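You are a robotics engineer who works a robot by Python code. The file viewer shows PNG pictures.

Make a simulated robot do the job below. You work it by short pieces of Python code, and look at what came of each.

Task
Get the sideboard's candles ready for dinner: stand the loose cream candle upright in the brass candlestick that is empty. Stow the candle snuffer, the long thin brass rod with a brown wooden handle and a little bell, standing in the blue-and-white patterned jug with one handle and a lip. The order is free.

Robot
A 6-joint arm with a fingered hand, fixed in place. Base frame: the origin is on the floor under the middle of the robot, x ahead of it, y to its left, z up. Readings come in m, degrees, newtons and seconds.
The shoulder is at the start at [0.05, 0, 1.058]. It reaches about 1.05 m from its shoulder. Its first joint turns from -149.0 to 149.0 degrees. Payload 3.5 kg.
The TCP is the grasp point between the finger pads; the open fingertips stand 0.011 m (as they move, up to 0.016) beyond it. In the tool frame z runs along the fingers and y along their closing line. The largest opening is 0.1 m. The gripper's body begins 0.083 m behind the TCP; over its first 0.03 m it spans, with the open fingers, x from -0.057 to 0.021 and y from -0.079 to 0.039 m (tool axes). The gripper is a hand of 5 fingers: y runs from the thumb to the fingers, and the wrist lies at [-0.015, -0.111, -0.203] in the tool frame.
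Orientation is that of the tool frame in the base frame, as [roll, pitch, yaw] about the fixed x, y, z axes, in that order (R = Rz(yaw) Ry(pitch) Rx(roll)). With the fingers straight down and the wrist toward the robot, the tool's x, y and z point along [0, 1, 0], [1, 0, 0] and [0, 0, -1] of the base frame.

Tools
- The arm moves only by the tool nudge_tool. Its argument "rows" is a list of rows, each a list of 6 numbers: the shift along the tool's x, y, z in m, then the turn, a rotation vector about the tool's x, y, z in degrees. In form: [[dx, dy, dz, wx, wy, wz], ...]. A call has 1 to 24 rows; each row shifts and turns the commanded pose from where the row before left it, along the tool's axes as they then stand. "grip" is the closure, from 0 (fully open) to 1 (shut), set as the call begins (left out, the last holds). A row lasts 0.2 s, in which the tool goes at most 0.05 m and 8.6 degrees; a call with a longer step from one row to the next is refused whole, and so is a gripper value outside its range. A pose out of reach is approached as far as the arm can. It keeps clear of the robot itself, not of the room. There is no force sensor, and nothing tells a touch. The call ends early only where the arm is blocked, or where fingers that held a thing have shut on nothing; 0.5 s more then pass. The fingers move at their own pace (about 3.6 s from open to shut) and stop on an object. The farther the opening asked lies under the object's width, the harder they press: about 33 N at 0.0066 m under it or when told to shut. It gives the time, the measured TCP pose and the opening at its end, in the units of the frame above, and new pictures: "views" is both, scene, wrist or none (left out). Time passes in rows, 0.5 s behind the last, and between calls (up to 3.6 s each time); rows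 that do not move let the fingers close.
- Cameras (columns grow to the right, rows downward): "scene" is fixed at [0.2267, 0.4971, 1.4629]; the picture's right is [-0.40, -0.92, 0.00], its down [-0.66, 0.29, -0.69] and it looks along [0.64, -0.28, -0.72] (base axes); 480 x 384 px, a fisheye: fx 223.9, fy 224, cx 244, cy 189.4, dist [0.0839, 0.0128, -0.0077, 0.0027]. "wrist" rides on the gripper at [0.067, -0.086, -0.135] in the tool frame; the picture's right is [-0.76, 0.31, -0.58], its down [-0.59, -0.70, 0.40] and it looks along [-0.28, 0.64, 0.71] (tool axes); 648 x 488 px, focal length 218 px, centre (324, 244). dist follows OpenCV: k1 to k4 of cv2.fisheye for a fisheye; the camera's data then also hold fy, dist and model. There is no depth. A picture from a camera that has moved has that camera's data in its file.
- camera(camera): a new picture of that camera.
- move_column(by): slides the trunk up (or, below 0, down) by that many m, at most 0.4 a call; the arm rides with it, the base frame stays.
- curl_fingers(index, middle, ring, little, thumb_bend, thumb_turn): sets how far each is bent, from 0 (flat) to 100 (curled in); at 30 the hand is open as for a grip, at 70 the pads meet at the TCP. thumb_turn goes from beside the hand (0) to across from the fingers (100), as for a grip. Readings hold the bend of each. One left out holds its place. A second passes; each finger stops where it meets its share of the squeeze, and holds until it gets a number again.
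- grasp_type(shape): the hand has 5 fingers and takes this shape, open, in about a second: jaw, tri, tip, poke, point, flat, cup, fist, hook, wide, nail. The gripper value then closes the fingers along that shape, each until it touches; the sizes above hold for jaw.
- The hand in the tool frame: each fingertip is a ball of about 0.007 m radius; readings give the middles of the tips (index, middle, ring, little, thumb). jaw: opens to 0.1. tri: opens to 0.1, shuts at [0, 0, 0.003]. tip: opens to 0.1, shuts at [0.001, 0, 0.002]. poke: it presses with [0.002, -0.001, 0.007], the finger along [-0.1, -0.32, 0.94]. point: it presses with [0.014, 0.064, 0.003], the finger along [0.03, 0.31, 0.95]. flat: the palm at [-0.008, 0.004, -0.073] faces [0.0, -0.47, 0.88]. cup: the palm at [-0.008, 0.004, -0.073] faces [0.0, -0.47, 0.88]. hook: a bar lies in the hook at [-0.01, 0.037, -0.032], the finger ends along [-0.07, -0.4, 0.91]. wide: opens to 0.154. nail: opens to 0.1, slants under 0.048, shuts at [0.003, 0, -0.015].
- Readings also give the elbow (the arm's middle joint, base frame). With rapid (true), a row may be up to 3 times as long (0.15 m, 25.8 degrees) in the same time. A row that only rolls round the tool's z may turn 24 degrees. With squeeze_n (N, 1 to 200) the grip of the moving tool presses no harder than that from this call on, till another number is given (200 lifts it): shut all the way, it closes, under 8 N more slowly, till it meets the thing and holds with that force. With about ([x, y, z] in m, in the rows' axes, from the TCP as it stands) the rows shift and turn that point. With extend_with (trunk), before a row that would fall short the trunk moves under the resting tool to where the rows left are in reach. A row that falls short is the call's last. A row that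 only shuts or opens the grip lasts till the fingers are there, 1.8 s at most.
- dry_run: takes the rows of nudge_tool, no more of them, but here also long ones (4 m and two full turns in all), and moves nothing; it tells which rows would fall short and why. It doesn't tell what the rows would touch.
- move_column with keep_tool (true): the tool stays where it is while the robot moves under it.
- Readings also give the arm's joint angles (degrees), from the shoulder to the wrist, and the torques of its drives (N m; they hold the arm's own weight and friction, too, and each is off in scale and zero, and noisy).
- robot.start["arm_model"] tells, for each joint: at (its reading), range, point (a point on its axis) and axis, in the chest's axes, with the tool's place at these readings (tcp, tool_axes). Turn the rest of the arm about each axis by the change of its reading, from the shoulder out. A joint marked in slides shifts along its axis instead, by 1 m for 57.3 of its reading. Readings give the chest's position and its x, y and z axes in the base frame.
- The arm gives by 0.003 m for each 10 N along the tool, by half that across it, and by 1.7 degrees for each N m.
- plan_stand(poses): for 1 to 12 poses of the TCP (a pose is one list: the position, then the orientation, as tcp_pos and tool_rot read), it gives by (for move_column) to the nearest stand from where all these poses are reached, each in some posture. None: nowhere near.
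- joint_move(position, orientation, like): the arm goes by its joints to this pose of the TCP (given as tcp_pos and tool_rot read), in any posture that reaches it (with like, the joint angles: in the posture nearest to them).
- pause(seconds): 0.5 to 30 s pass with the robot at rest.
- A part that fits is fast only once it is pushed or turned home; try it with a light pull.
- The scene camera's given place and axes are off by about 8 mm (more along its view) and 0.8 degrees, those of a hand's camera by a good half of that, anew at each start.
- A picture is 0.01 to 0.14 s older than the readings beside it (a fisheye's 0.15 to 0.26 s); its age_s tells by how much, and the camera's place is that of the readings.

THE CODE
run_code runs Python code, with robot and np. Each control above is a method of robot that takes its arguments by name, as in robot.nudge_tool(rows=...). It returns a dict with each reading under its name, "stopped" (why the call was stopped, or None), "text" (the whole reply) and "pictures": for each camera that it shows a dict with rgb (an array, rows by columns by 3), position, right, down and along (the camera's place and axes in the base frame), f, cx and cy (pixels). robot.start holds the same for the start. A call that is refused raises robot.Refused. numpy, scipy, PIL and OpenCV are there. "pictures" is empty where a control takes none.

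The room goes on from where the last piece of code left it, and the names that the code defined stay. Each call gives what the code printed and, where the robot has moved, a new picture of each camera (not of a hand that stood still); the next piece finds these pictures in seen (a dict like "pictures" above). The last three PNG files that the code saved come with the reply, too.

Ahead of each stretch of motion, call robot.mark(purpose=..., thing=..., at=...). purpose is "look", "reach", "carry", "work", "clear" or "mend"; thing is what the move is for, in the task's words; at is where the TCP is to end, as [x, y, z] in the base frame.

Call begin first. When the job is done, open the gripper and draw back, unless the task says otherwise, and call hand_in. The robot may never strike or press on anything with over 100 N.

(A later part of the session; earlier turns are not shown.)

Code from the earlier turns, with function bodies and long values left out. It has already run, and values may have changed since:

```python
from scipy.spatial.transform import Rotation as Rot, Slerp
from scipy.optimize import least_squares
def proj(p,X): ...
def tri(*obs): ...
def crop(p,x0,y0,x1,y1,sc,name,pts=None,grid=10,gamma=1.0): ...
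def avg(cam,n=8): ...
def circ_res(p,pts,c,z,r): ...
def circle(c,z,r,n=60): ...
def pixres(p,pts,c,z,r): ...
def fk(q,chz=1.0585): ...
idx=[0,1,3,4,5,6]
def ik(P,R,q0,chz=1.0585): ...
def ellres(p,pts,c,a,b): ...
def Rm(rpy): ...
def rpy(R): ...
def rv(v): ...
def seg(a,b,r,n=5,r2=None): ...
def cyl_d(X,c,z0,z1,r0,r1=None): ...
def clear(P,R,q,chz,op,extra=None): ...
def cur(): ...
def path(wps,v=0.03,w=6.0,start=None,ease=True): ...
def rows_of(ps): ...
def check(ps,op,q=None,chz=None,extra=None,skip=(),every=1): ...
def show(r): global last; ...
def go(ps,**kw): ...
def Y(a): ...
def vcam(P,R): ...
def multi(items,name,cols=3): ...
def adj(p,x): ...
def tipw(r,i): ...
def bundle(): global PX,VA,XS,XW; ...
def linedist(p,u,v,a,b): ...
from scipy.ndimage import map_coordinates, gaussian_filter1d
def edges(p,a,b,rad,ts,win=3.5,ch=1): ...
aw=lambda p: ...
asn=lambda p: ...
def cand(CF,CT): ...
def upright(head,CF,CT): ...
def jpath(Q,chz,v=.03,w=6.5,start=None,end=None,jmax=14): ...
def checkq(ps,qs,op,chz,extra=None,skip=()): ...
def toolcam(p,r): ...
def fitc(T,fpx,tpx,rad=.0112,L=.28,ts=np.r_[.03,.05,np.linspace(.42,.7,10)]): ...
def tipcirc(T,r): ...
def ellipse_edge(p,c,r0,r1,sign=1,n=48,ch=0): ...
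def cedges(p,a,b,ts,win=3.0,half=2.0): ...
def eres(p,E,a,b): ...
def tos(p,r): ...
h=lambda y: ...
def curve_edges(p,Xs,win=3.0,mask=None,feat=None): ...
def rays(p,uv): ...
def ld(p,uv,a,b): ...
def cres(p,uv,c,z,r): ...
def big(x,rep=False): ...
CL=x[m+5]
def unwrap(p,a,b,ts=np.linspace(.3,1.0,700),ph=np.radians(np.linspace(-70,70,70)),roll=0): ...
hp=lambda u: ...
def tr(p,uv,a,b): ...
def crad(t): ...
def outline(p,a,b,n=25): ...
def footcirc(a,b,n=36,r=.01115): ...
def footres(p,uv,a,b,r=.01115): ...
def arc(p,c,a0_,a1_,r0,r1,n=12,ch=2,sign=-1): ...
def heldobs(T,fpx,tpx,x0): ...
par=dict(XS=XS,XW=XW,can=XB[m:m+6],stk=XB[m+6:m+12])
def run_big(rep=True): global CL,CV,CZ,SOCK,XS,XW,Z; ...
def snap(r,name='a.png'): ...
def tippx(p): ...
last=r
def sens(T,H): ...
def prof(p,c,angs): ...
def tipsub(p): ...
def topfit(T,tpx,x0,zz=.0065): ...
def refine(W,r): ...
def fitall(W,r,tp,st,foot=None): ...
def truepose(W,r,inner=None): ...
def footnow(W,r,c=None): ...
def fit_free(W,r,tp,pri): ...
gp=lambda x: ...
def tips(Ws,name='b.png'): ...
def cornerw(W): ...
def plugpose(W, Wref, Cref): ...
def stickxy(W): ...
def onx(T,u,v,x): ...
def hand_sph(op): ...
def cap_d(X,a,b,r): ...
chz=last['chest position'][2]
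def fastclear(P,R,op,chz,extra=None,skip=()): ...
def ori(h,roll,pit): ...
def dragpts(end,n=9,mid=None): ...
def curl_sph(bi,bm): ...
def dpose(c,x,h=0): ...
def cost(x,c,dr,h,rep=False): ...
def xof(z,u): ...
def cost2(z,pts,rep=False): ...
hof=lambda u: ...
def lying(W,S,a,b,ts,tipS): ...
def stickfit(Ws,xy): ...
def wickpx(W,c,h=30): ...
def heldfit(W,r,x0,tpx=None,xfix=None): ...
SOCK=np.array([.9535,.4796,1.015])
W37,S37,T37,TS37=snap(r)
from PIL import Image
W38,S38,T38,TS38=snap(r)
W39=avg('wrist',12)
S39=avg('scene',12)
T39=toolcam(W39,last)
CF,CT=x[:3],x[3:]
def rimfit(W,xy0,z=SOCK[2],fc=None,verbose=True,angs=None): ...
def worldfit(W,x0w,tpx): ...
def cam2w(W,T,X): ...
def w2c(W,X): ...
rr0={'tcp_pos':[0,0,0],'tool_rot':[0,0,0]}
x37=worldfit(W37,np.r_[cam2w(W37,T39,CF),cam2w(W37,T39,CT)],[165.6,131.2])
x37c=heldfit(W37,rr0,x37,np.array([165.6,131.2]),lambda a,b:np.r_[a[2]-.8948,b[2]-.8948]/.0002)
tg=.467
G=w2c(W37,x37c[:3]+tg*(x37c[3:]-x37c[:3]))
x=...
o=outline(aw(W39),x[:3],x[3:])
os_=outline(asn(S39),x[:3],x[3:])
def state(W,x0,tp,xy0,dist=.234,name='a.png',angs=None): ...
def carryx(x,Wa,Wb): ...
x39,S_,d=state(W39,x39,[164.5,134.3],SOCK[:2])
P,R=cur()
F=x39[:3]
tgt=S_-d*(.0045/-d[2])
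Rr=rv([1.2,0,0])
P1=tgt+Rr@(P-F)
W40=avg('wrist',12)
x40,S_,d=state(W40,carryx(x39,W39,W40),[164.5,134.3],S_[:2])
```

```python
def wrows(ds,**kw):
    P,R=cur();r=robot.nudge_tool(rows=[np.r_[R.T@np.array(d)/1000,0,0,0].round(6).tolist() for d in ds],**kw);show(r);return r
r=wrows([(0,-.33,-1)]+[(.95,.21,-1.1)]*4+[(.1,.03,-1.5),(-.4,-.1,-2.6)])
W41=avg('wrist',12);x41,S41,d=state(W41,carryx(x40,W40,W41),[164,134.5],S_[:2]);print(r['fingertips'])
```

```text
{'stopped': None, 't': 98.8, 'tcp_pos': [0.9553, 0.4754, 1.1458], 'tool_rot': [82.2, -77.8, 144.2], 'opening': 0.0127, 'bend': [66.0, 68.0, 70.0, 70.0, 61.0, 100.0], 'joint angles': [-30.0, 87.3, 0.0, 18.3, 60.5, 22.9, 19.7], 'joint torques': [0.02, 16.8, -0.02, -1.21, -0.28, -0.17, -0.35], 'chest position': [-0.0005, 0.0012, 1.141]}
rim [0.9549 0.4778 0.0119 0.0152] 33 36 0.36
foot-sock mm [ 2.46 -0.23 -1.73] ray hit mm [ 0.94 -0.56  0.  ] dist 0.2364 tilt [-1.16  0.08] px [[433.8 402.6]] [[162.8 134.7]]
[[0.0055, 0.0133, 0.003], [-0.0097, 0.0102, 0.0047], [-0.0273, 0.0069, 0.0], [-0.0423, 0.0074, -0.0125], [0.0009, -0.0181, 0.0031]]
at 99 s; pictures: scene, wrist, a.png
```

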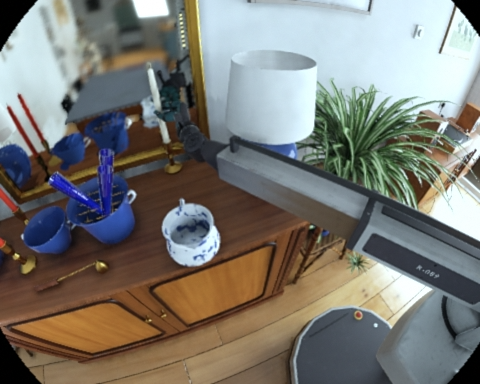

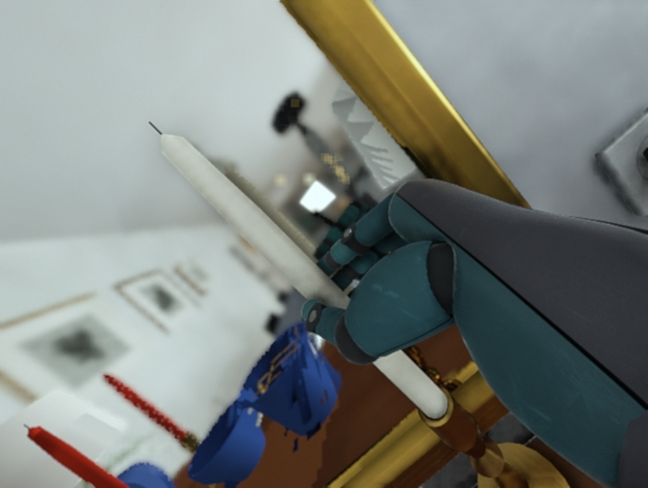

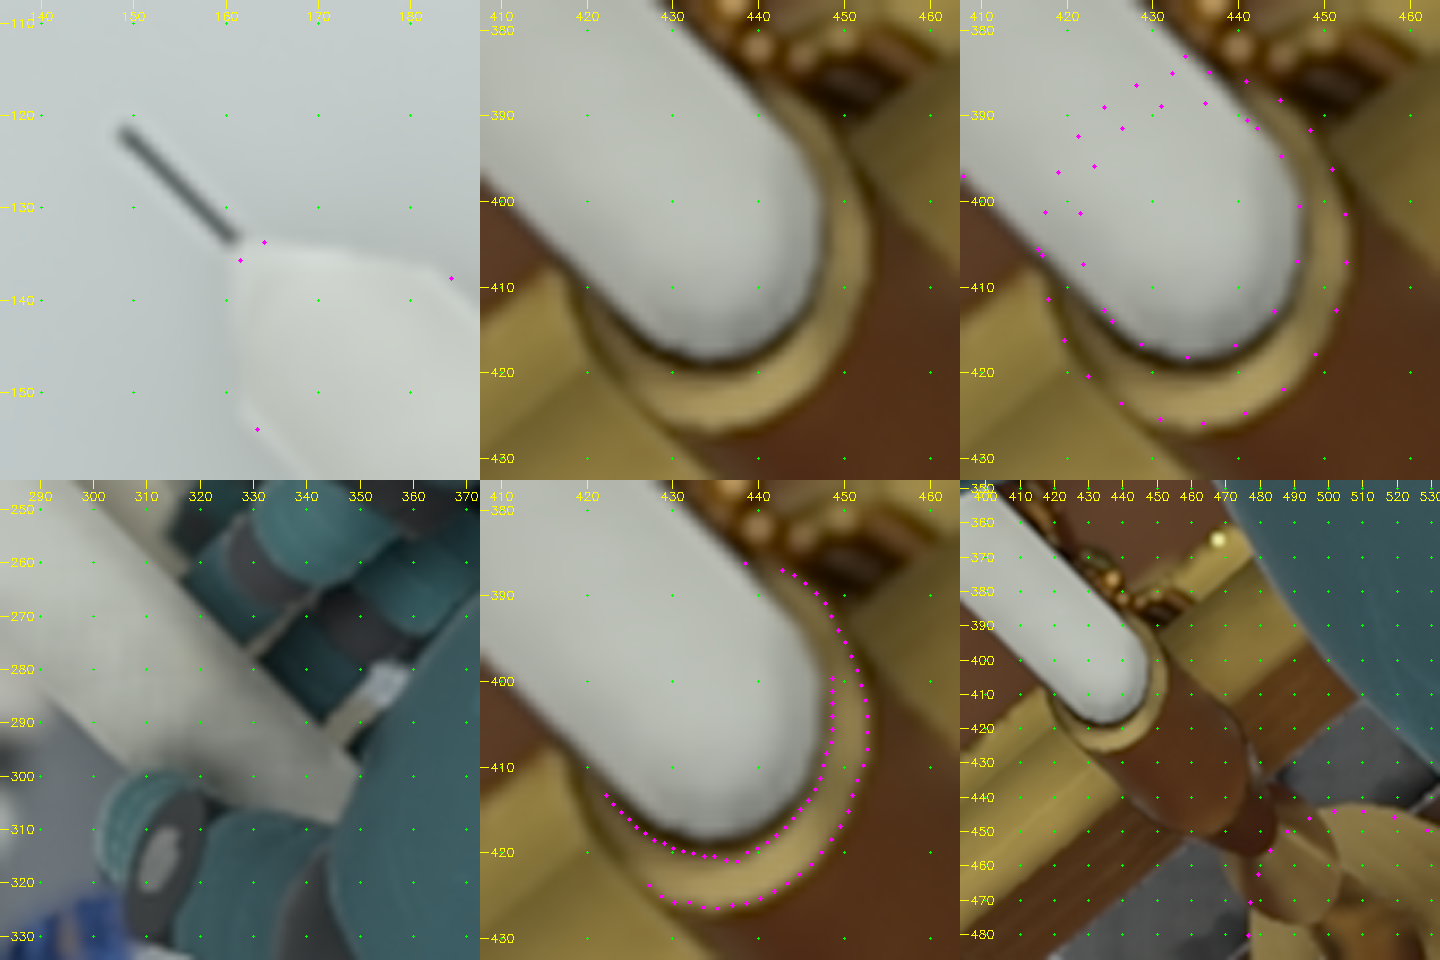

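```python
def frows(steps,F,**kw):
    P,R=cur();ps=[(P,R)];F=np.array(F,float)
    for s in steps:
        Rr=rv(s[3:6]) if len(s)>3 else np.eye(3);d=np.array(s[:3])/1000
        P=F+d+Rr@(P-F);R=Rr@R;F=F+d;ps.append((P,R))
    return go(ps,**kw)
robot.mark(purpose="mend",thing="cream candle",at=[0.957,0.477,1.15])
r=frows([(-.3,0,3),(-1,.1,3),(-2,.5,1.3,-.25,1.2,0),(-1.2,.4,.2,-.25,1.2,0)],S41)
W42=avg('wrist',12);x42,S42,d=state(W42,carryx(x41,W41,W42),[162.5,134.5],S41[:2]);print(r['fingertips'])
```

```text
{'stopped': None, 't': 99.9, 'tcp_pos': [0.9577, 0.4783, 1.1509], 'tool_rot': [93.9, -78.9, 132.7], 'opening': 0.0128, 'bend': [66.0, 68.0, 70.0, 70.0, 61.0, 100.0], 'joint angles': [-30.2, 88.3, 0.0, 18.3, 68.8, 21.4, 11.3], 'joint torques': [-0.16, 24.52, -0.13, -1.09, -0.41, 0.36, -0.23], 'chest position': [0.0002, 0.0015, 1.1408]}
rim [0.9538 0.4792 0.012  0.0152] 36 37 0.37
foot-sock mm [-0.22 -0.27  1.88] ray hit mm [1.29 0.04 0.  ] dist 0.2361 tilt [0.88 1.32] px [[435.1 401.5]] [[160.2 135.1]]
[[0.0055, 0.0133, 0.003], [-0.0114, 0.0101, 0.0045], [-0.0284, 0.0073, 0.0002], [-0.0423, 0.0074, -0.0125], [0.0, -0.0191, 0.0033]]
at 100 s; pictures: scene, wrist, a.png
```

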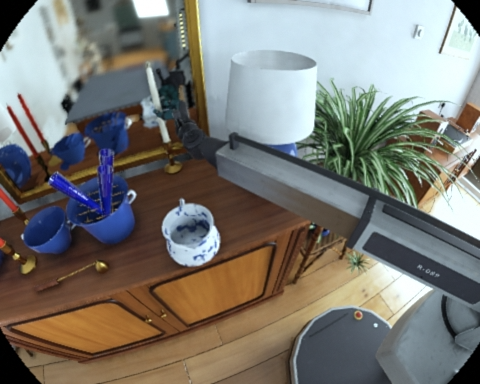

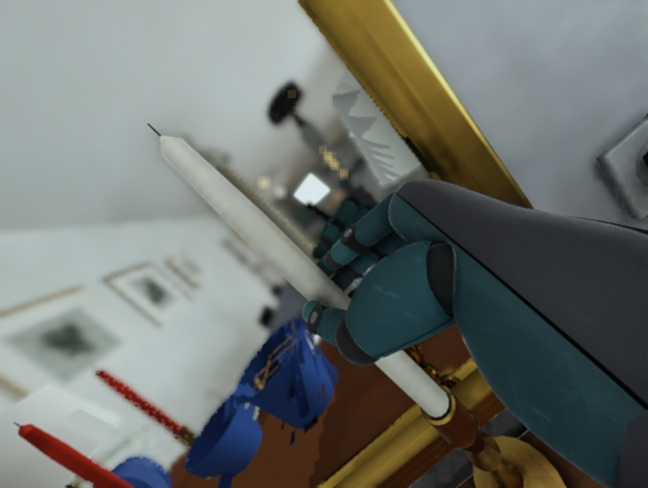

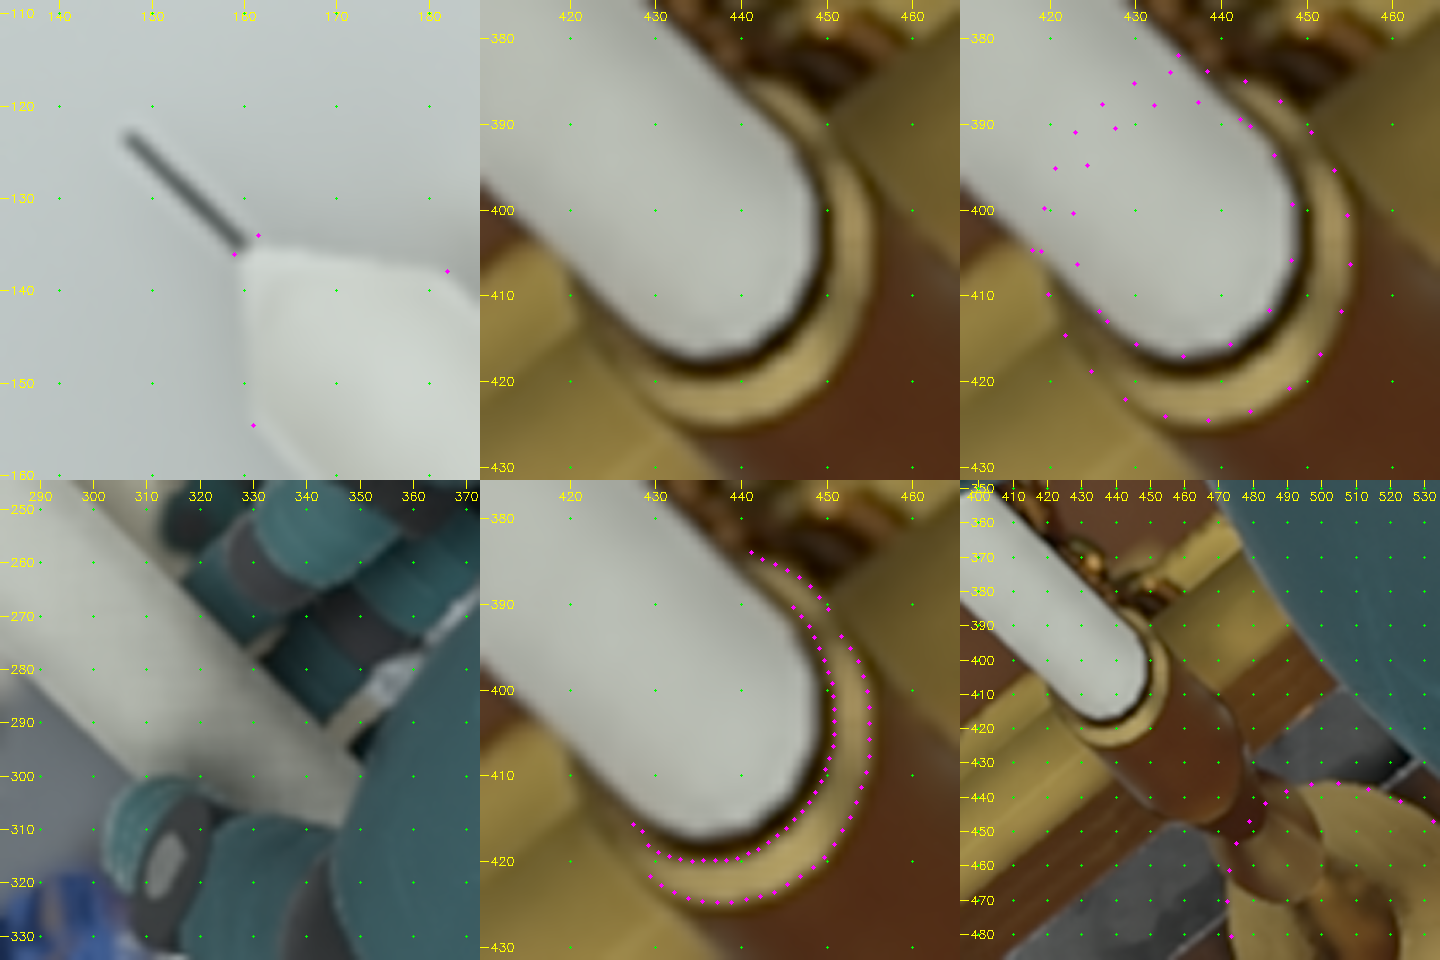

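```python
import cv2
def topview(W,S,half=.019,n=480):
    C=aw(W);u=np.linspace(half,-half,n);X,Y_=np.meshgrid(u,u,indexing='ij');q=proj(C,np.c_[X.ravel()+S[0],Y_.ravel()+S[1],np.full(n*n,S[2])])
    im=np.dstack([map_coordinates(W['rgb'][...,c].astype(float),[q[:,1],q[:,0]],order=3).reshape(n,n) for c in range(3)]);im=np.ascontiguousarray(np.clip(im*1.3,0,255).astype(np.uint8))
    for rr,col in((.011,(255,0,255)),(.012,(0,255,0)),(.015,(0,255,255))):
        for a in np.linspace(0,6.283,48): cv2.circle(im,(int(round(n/2-.5+rr/half*n/2*np.cos(a))),int(round(n/2-.5+rr/half*n/2*np.sin(a)))),1,col,-1)
    return im
S40=S_.copy()
Image.fromarray(np.vstack([np.hstack([topview(W39,[.9547,.4796,1.015]),topview(W40,S40)]),np.hstack([topview(W41,S41),topview(W42,S42)])])).save('a.png')
for W,S in((W40,S40),(W41,S41),(W42,S42)): print((aw(W)['position']-S).round(4),np.linalg.norm(aw(W)['position']-S).round(4))
Image.fromarray(np.clip(W42['rgb'],0,255).astype(np.uint8)).resize((1296,976),Image.LANCZOS).save('b.png')
```

```text
[-0.1541 -0.0339  0.1792] 0.2388
[-0.1516 -0.034   0.1743] 0.2335
[-0.147  -0.0306  0.1843] 0.2377
at 100 s; pictures: a.png, b.png
```

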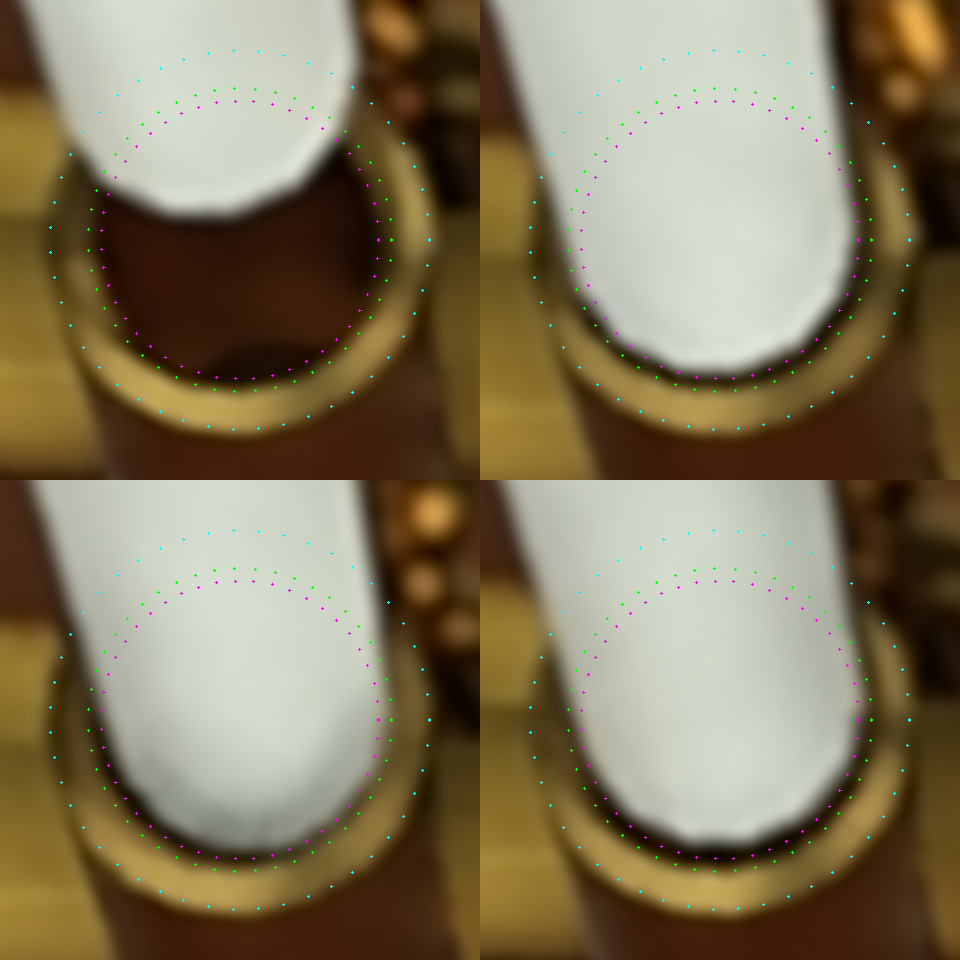

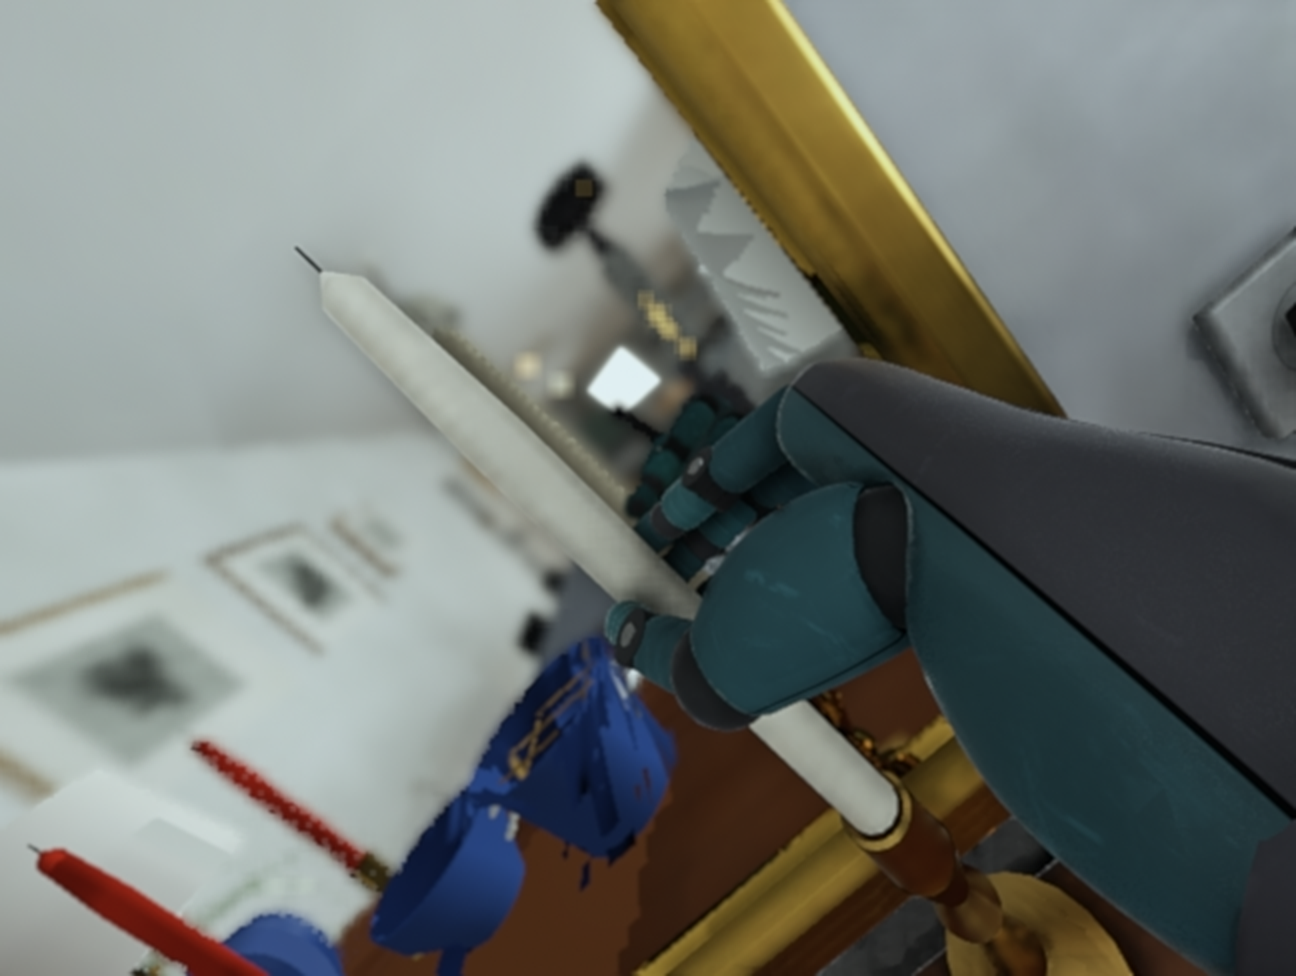

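```python
from scipy.ndimage import gaussian_filter
def odo(Wa,Wb,Sa):
    Ca=aw(Wa);Cb=aw(Wb);ga=gaussian_filter(Wa['rgb'][...,1].astype(float),1.);gb=gaussian_filter(Wb['rgb'][...,1].astype(float),1.)
    def box(x0,y0,x1,y1,st=1): 
        u,v=np.meshgrid(np.arange(x0,x1,st),np.arange(y0,y1,st));return np.c_[u.ravel(),v.ravel()].astype(float)
    def pl(uv,ax,val): d=rays(Ca,uv);return Ca['position']+d*((val-Ca['position'][ax])/d[:,ax])[:,None]
    def far(uv,L): return Ca['position']+rays(Ca,uv)*L
    ring=np.array([Sa+r_*np.array([np.cos(a),np.sin(a),0]) for r_ in np.linspace(.0135,.017,10) for a in np.radians(np.linspace(130,260,40))])
    regs=[ring,pl(box(588,125,635,200),0,1.003),pl(box(380,5,440,60,2),0,.99),pl(box(480,150,525,195,2),0,.99),pl(box(520,445,565,480),2,.892),pl(box(370,440,410,480),0,.985),far(box(20,310,120,380,2),2.2),far(box(100,255,200,325,2),3.),far(box(298,178,338,208),5.)]
    va=[map_coordinates(ga,proj(Ca,X).T[::-1],order=1) for X in regs]
    def f(n):
        C=adj(Cb,n);o=[]
        for X,a in zip(regs,va):
            b=map_coordinates(gb,proj(C,X).T[::-1],order=1,mode='nearest');o.append(((a-a.mean())/a.std()-(b-b.mean())/b.std())/np.sqrt(len(a)))
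        return np.concatenate(o)
    sc=np.array([.001]*3+[.2]*3);s=least_squares(lambda u:f((u-1)*sc),np.ones(6),diff_step=.02);n=(s.x-1)*sc
    k=np.cumsum([0]+[len(a) for a in va]);print(n.round(4),[round(float(np.linalg.norm(s.fun[a:b])),2) for a,b in zip(k[:-1],k[1:])])
    return adj(Cb,n)
x41,S41,_=state(W41,x41,[161,134],S41[:2]);x42,S42,_=state(W42,x42,[160.2,135.2],S42[:2]);x40,S40,_=state(W40,x40,[163.6,134.2],S40[:2])
for W,x in((W39,x39),(W40,x40),(W42,x42)):
    C=odo(W41,W,S41);B=np.array([C['right'],C['down'],C['along']]);F=C['position']+B.T@w2c(W,x[:3]);print(np.linalg.norm(C['position']-S41).round(4),'foot rel contact',((F-x41[:3])*1000).round(2))
```

```text
rim [0.9549 0.4778 0.0119 0.0152] 33 36 0.36
foot-sock mm [ 2.37 -0.32 -1.55] ray hit mm [ 1.02 -0.61  0.  ] dist 0.2361 tilt [-1.4  0.1] px [[433.8 402.5]] [[161.2 133.7]]
rim [0.9538 0.4792 0.012  0.0152] 35 37 0.36
foot-sock mm [-0.19 -0.3   1.87] ray hit mm [1.32 0.01 0.  ] dist 0.2361 tilt [0.88 1.36] px [[435.1 401.4]] [[160.  135.3]]
rim [0.954  0.4784 0.012  0.0152] 34 36 0.33
foot-sock mm [-1.79  0.09  3.1 ] ray hit mm [0.89 0.69 0.  ] dist 0.2353 tilt [-0.7  -0.01] px [[434.7 404.1]] [[163.5 134.2]]
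[ 0.0024 -0.0003  0.0012  0.0057  0.0382  0.1188] [0.15, 0.2, 0.18, 0.43, 0.59, 0.3, 0.2, 0.1, 0.2]
0.2458 foot rel contact [-1.27  0.46 16.34]
[-0.0001 -0.0011  0.0004 -0.0417  0.0315  0.0181] [0.14, 0.13, 0.09, 0.2, 0.1, 0.09, 0.07, 0.03, 0.2]
0.2396 foot rel contact [-4.66  0.45  5.3 ]
[ 0.0002 -0.0013  0.0008 -0.0381  0.1159 -0.0078] [0.21, 0.15, 0.17, 0.18, 0.23, 0.24, 0.14, 0.06, 0.2]
0.2382 foot rel contact [-2.93  0.27  3.73]
at 100 s; pictures: a.png
```

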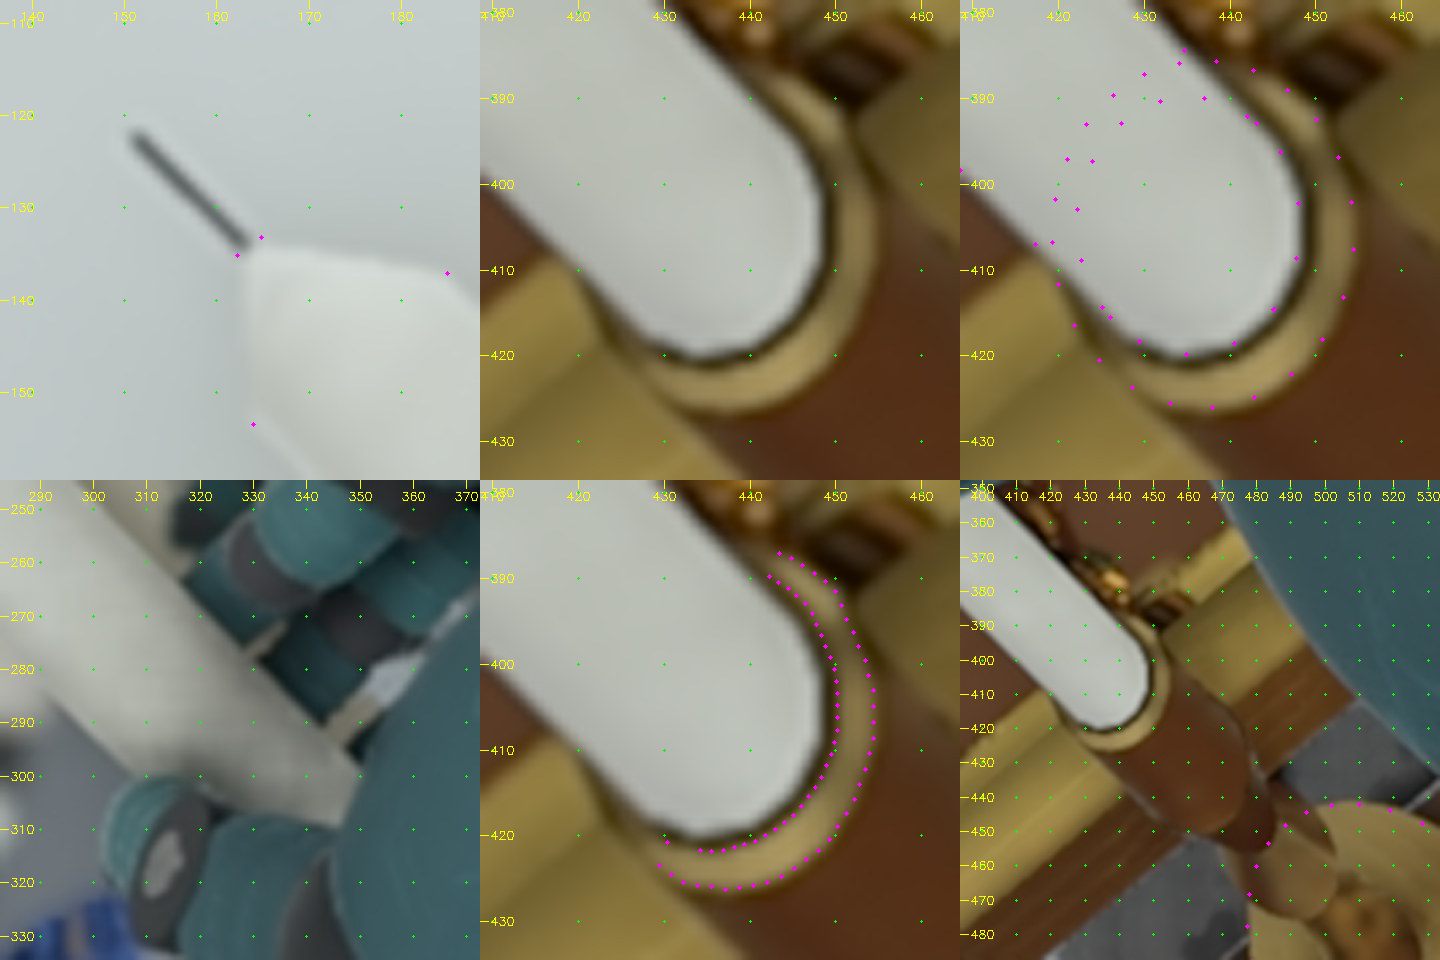

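```python
robot.mark(purpose="carry",thing="cream candle",at=[0.958,0.479,1.12])
r=wrows([(.25,.75,-2.5)])
def wick(W,guess):
    g=gaussian_filter(W['rgb'][...,1].astype(float),.7);g0=gaussian_filter(W39['rgb'][...,1].astype(float),.7)
    u,v=np.meshgrid(np.arange(-15,14),np.arange(-15,14));a=map_coordinates(g0,[v+134.3,u+164.5],order=1);a=(a-a.mean())/a.std()
    def f(p): b=map_coordinates(g,[v+p[1],u+p[0]],order=1);return ((b-b.mean())/b.std()-a).ravel()
    c=min([np.array(guess)+[i,j] for i in range(-8,9) for j in range(-8,9)],key=lambda p:(f(p)**2).sum())
    return least_squares(f,c,diff_step=1e-3).x
W43=avg('wrist',12);tp=wick(W43,[160,135]);print(tp,[wick(W,[160,135]).round(1) for W in(W40,W41,W42)])
x43,S43,d=state(W43,carryx(x42,W42,W43),tp,S42[:2]);print(r['fingertips'])
C=odo(W41,W43,S41);B=np.array([C['right'],C['down'],C['along']]);F=C['position']+B.T@w2c(W43,x43[:3]);print('foot rel contact',((F-x41[:3])*1000).round(2))
Image.fromarray(np.hstack([topview(W42,S42),topview(W43,S43)])).save('b.png')
```

```text
{'stopped': None, 't': 100.4, 'tcp_pos': [0.9565, 0.4782, 1.1474], 'tool_rot': [93.9, -78.9, 132.7], 'opening': 0.0128, 'bend': [66.0, 68.0, 70.0, 70.0, 61.0, 100.0], 'joint angles': [-30.1, 88.2, 0.0, 18.3, 68.4, 21.5, 11.7], 'joint torques': [0.15, 24.49, -0.2, -1.6, -0.66, 0.55, -0.11], 'chest position': [0.0003, 0.0015, 1.1409]}
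[159.976  135.5396] [array([163.4, 134.4]), array([161.4, 134. ]), array([160.1, 135.5])]
rim [0.9541 0.4785 0.0121 0.0152] 30 36 0.35
foot-sock mm [ 0.74 -0.35 -0.91] ray hit mm [ 0.01 -0.5   0.  ] dist 0.2365 tilt [0.79 1.53] px [[434.8 400.9]] [[159.9 135.4]]
[[0.0055, 0.0133, 0.003], [-0.0114, 0.0101, 0.0045], [-0.0284, 0.0073, 0.0002], [-0.0423, 0.0074, -0.0125], [0.0, -0.0191, 0.0033]]
[ 0.0003 -0.0008  0.0003  0.0352  0.0806  0.0618] [0.17, 0.19, 0.17, 0.19, 0.24, 0.19, 0.13, 0.08, 0.2]
foot rel contact [-2.11 -0.19  0.84]
at 100 s; pictures: scene, wrist, a.png, b.png
```

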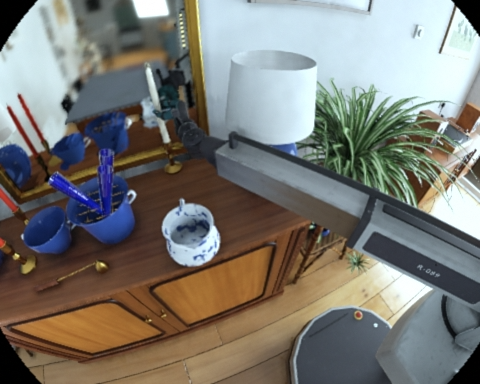

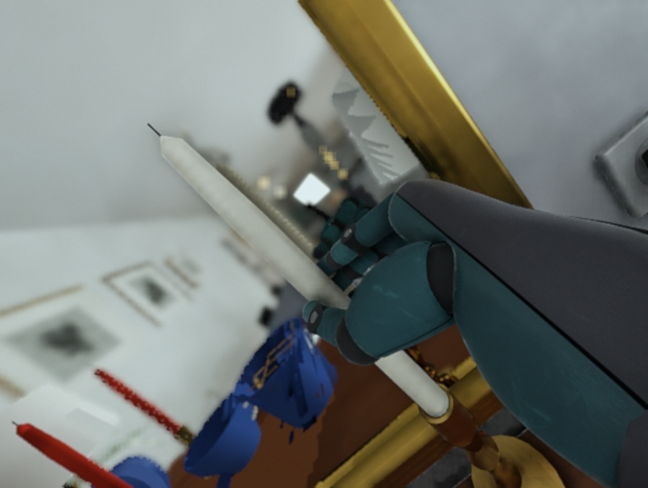

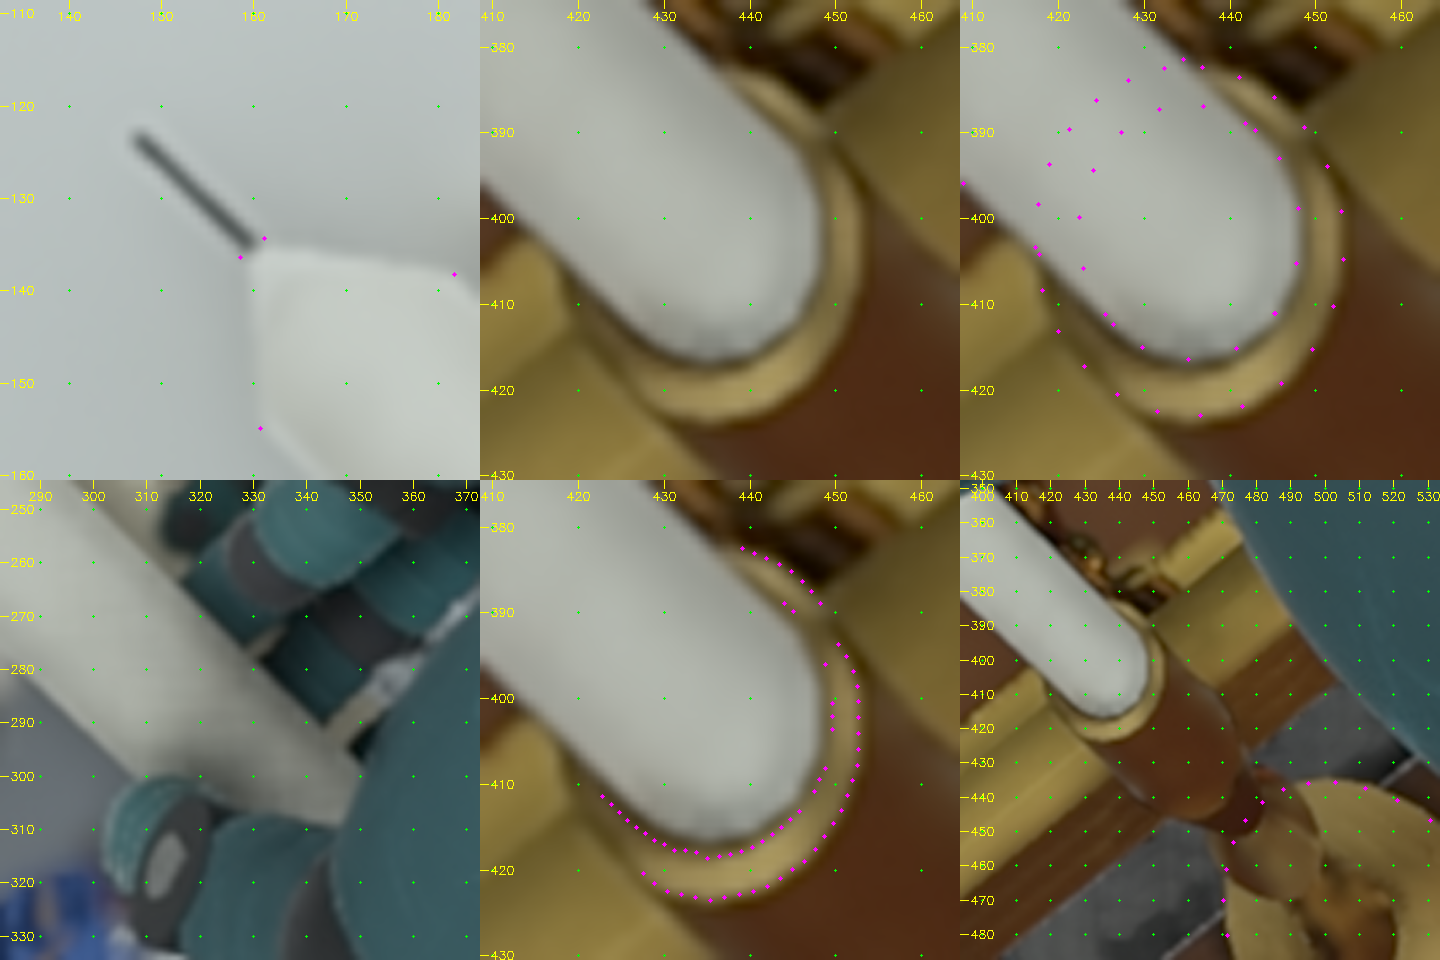

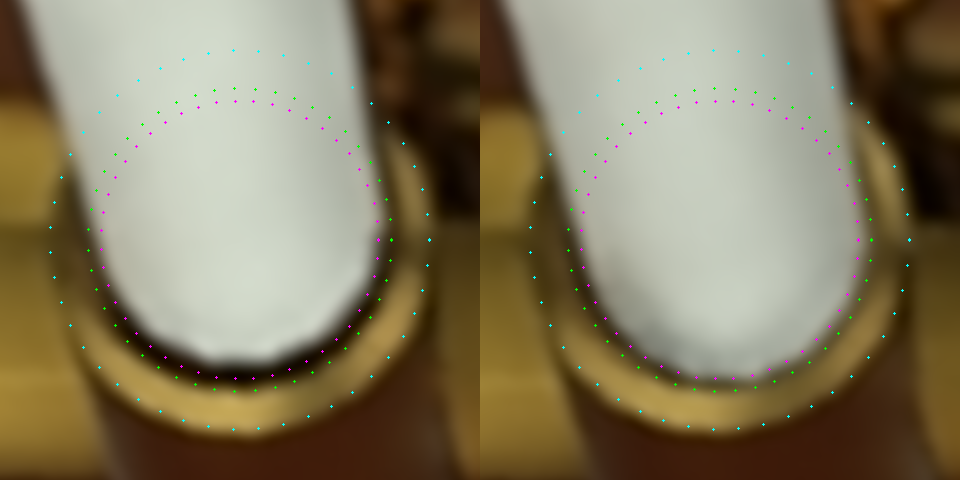

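```python
Cs={39:odo(W41,W39,S41),40:odo(W41,W40,S41),41:aw(W41),42:odo(W41,W42,S41),43:odo(W41,W43,S41)}
def toolpose(C):
    R=np.array([C['right'],C['down'],C['along']]).T@np.array([T39['right'],T39['down'],T39['along']]);R=Rot.from_matrix(R).as_matrix();return C['position']-R@T39['position'],R
po={k:toolpose(C) for k,C in Cs.items()}
def app(P,R,F,steps):
    F=np.array(F,float)
    for s in steps:
        Rr=rv(s[3:6]) if len(s)>3 else np.eye(3);d=np.array(s[:3])/1000;P=F+d+Rr@(P-F);R=Rr@R;F=F+d
    return P,R
cm={39:po[39]}
cm[40]=app(*cm[39],x39[:3],[(-4.083,-.82,-11.912,1.2,0,0)]);cm[41]=app(*cm[40],S41,[(3.5,.44,-9.5)]);cm[42]=app(*cm[41],S41,[(-.3,0,3),(-1,.1,3),(-2,.5,1.3,-.25,1.2,0),(-1.2,.4,.2,-.25,1.2,0)]);cm[43]=app(*cm[42],S41,[(.25,.75,-2.5)])
q0=np.array(last['joint angles'])
for k in cm:
    qc=ik(*cm[k],q0,chz);qa=ik(*po[k],q0,chz);print(k,qc[idx].round(3),(qa-qc)[idx].round(3),'foot err',((po[k][0]+po[k][1]@CF-cm[k][0]-cm[k][1]@CF)*1000).round(2))
C=odo(W42,W43,S42);P3,R3=toolpose(C);P2,R2=toolpose(aw(W42));print(((P3+R3@CF-P2-R2@CF)*1000).round(2),((P3-P2)*1000).round(2))
for W,x in((W39,x39),(W40,x40),(W41,x41),(W42,x42),(W43,x43)): print(((carryx(x,W,W43)-x43)*1000).round(2))
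```

```text
[ 0.0024 -0.0003  0.0012  0.0057  0.0382  0.1188] [0.15, 0.2, 0.18, 0.43, 0.59, 0.3, 0.2, 0.1, 0.2]
[-0.0001 -0.0011  0.0004 -0.0417  0.0315  0.0181] [0.14, 0.13, 0.09, 0.2, 0.1, 0.09, 0.07, 0.03, 0.2]
[ 0.0002 -0.0013  0.0008 -0.0381  0.1159 -0.0078] [0.21, 0.15, 0.17, 0.18, 0.23, 0.24, 0.14, 0.06, 0.2]
[ 0.0003 -0.0008  0.0003  0.0352  0.0806  0.0618] [0.17, 0.19, 0.17, 0.19, 0.24, 0.19, 0.13, 0.08, 0.2]
39 [-30.205  88.574  18.307  64.851  22.074  13.984] [0. 0. 0. 0. 0. 0.] foot err [ 0.  0. -0.]
40 [-30.186  87.587  18.054  62.372  22.732  17.786] [-0.074  0.001  0.023 -0.397  0.167  0.414] foot err [0.13 1.24 0.88]
41 [-30.087  86.916  18.266  60.854  22.964  19.428] [-0.063  0.254 -0.026 -0.115  0.156  0.041] foot err [-0.07  0.54  4.95]
42 [-30.226  88.144  18.234  69.634  21.569  10.786] [-0.058  0.036  0.098 -0.607  0.149  0.32 ] foot err [1.68 1.18 1.42]
43 [-30.263  87.966  18.273  69.248  21.666  11.202] [-0.005  0.019  0.071 -0.634  0.137  0.257] foot err [ 1.71 -0.03  1.11]
[ 0.0001  0.0005 -0.0005  0.072  -0.0395  0.0677] [0.15, 0.14, 0.05, 0.07, 0.07, 0.07, 0.04, 0.03, 0.03]
[ 0.29 -0.47 -2.77] [ 0.27 -0.26 -2.76]
[-2.53  1.9   0.15  2.44 -2.03  0.17]
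[-1.99  1.44  0.16  1.86 -1.71  0.19]
[-0.61  1.26  0.21  0.23 -1.26  0.28]
[-0.55 -0.07  0.09  0.17 -0.08  0.12]
[ 0.02 -0.03 -0.01  0.02  0.    0.01]
at 100 s; pictures: none, as the robot has not moved
```

```python
def meas(Wp,xp,Sp):
    W=avg('wrist',12);tp=wick(W,proj(aw(Wp),xp[3:])[0])
    x,S,d=state(W,carryx(xp,Wp,W),tp,Sp[:2]);print(last['fingertips'])
    C=odo(W41,W,S41);B=np.array([C['right'],C['down'],C['along']]);F=C['position']+B.T@w2c(W,x[:3]);print('foot rel contact',((F-x41[:3])*1000).round(2))
    Image.fromarray(np.hstack([topview(Wp,Sp),topview(W,S)])).save('b.png')
    return W,x,S
r=wrows([(.2,.55,0)])
W44,x44,S44=meas(W43,x43,S43)
```

```text
{'stopped': None, 't': 100.8, 'tcp_pos': [0.9589, 0.4783, 1.1467], 'tool_rot': [93.9, -78.9, 132.7], 'opening': 0.0128, 'bend': [66.0, 68.0, 70.0, 70.0, 61.0, 100.0], 'joint angles': [-30.2, 88.1, 0.0, 18.4, 68.3, 21.6, 11.8], 'joint torques': [-0.23, 24.48, -0.31, -1.02, -0.57, 0.56, -0.12], 'chest position': [0.0003, 0.0015, 1.1409]}
rim [0.9537 0.4802 0.012  0.0152] 35 37 0.27
foot-sock mm [ 1.83  0.28 -2.13] ray hit mm [ 0.11 -0.06  0.  ] dist 0.2365 tilt [0.77 1.5 ] px [[434.8 400.9]] [[159.8 135.4]]
[[0.0055, 0.0133, 0.003], [-0.0114, 0.0101, 0.0045], [-0.0284, 0.0073, 0.0002], [-0.0423, 0.0074, -0.0125], [0.0, -0.0191, 0.0033]]
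[ 0.0006 -0.0023 -0.      0.0447  0.1211  0.0036] [0.16, 0.19, 0.22, 0.18, 0.25, 0.21, 0.13, 0.08, 0.2]
foot rel contact [-1.63  0.63  0.53]
at 101 s; pictures: scene, wrist, a.png, b.png
```

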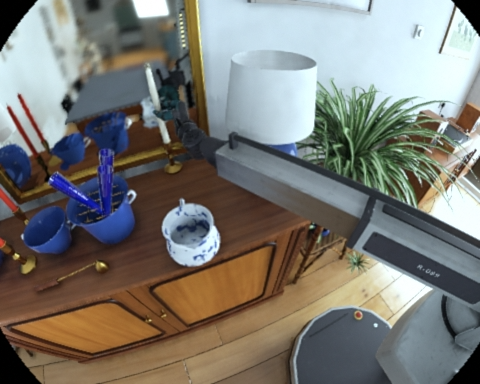

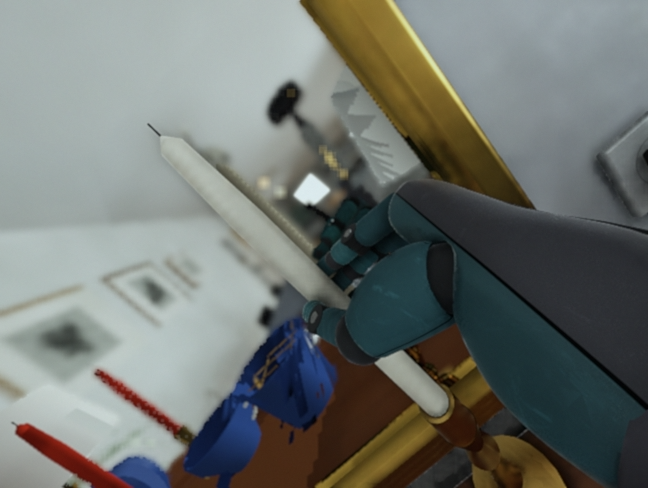

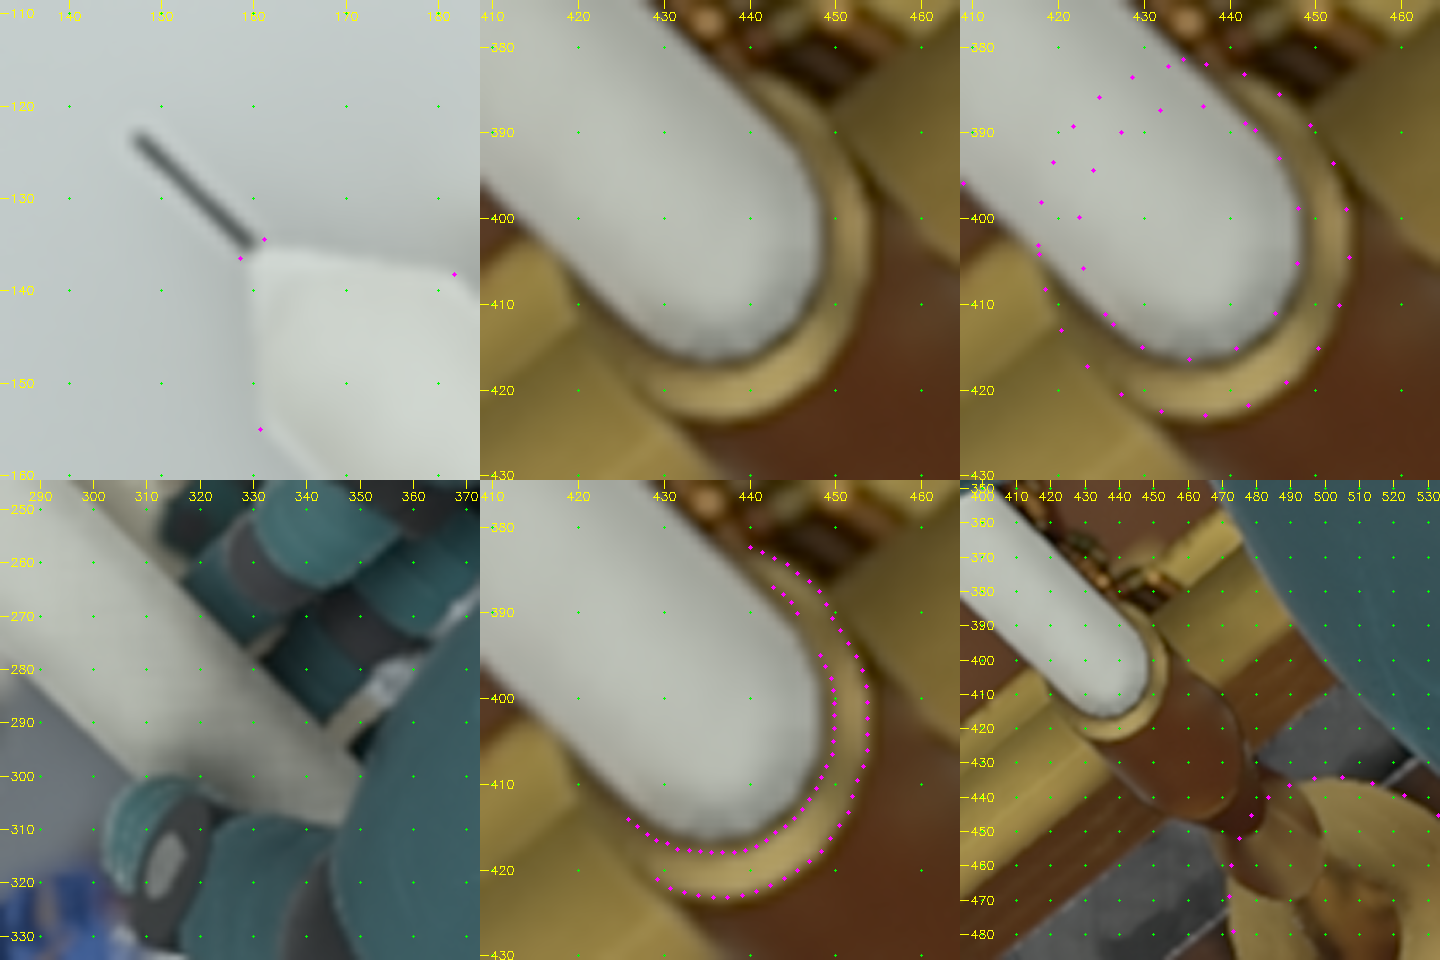

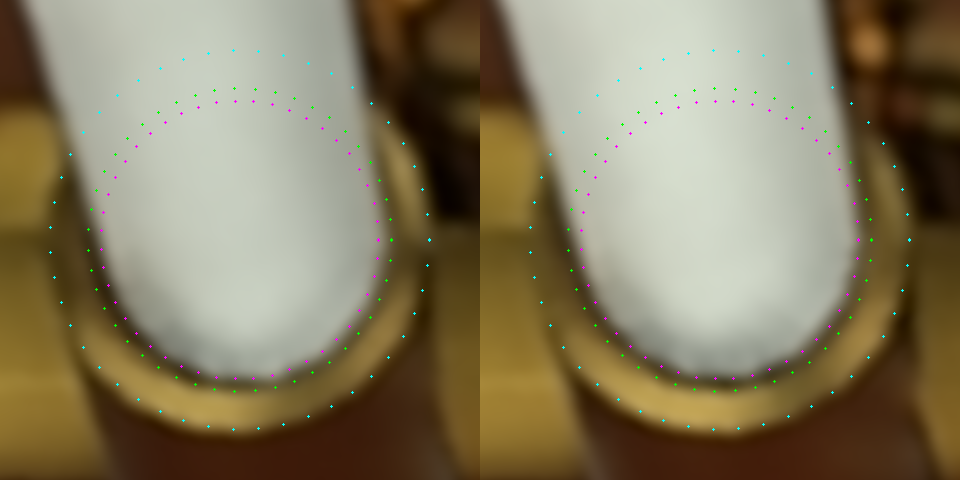

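```python
r=wrows([(.15,0,-1),(0,0,-2),(0,0,-3)])
def look2(Wp,xp,Sp,name='a.png'):
    W=avg('wrist',8);tp=wick(W,proj(aw(Wp),xp[3:])[0]);print('tip',tp.round(1),last['fingertips']);C=aw(W)
    sx,_,_=rimfit(W,Sp[:2]);sp=proj(C,[*sx[:2],SOCK[2]])[0];x=carryx(xp,Wp,W)
    o=np.r_[outline(C,x[:3],x[3:]),proj(C,circle(SOCK[:2],par['stk'][4],par['stk'][5],30))]
    Sn=avg('scene',4)
    multi([(W,*tp,26,o),(W,*sp+3,32),(W,*sp+3,32,o),(W,328,290,45),(W,*sp+30,75,o),(Sn,160,120,60)],name)
    return W,x,np.r_[sx[:2],SOCK[2]]
W45,x45,S45=look2(W44,x44,S44)
```

```text
{'stopped': None, 't': 101.7, 'tcp_pos': [0.9581, 0.4783, 1.1407], 'tool_rot': [93.9, -78.9, 132.7], 'opening': 0.0128, 'bend': [66.0, 68.0, 70.0, 70.0, 61.0, 100.0], 'joint angles': [-30.2, 87.7, 0.0, 18.4, 67.4, 21.7, 12.8], 'joint torques': [-0.17, 24.46, 0.05, -0.91, -0.56, 0.56, -0.23], 'chest position': [0.0003, 0.0015, 1.1409]}
tip [159.6 135.5] [[0.0055, 0.0133, 0.003], [-0.0114, 0.0101, 0.0045], [-0.0284, 0.0073, 0.0002], [-0.0423, 0.0074, -0.0125], [0.0, -0.0191, 0.0033]]
rim [0.9527 0.4787 0.0124 0.0152] 29 36 0.54
at 102 s; pictures: scene, wrist, a.png
```

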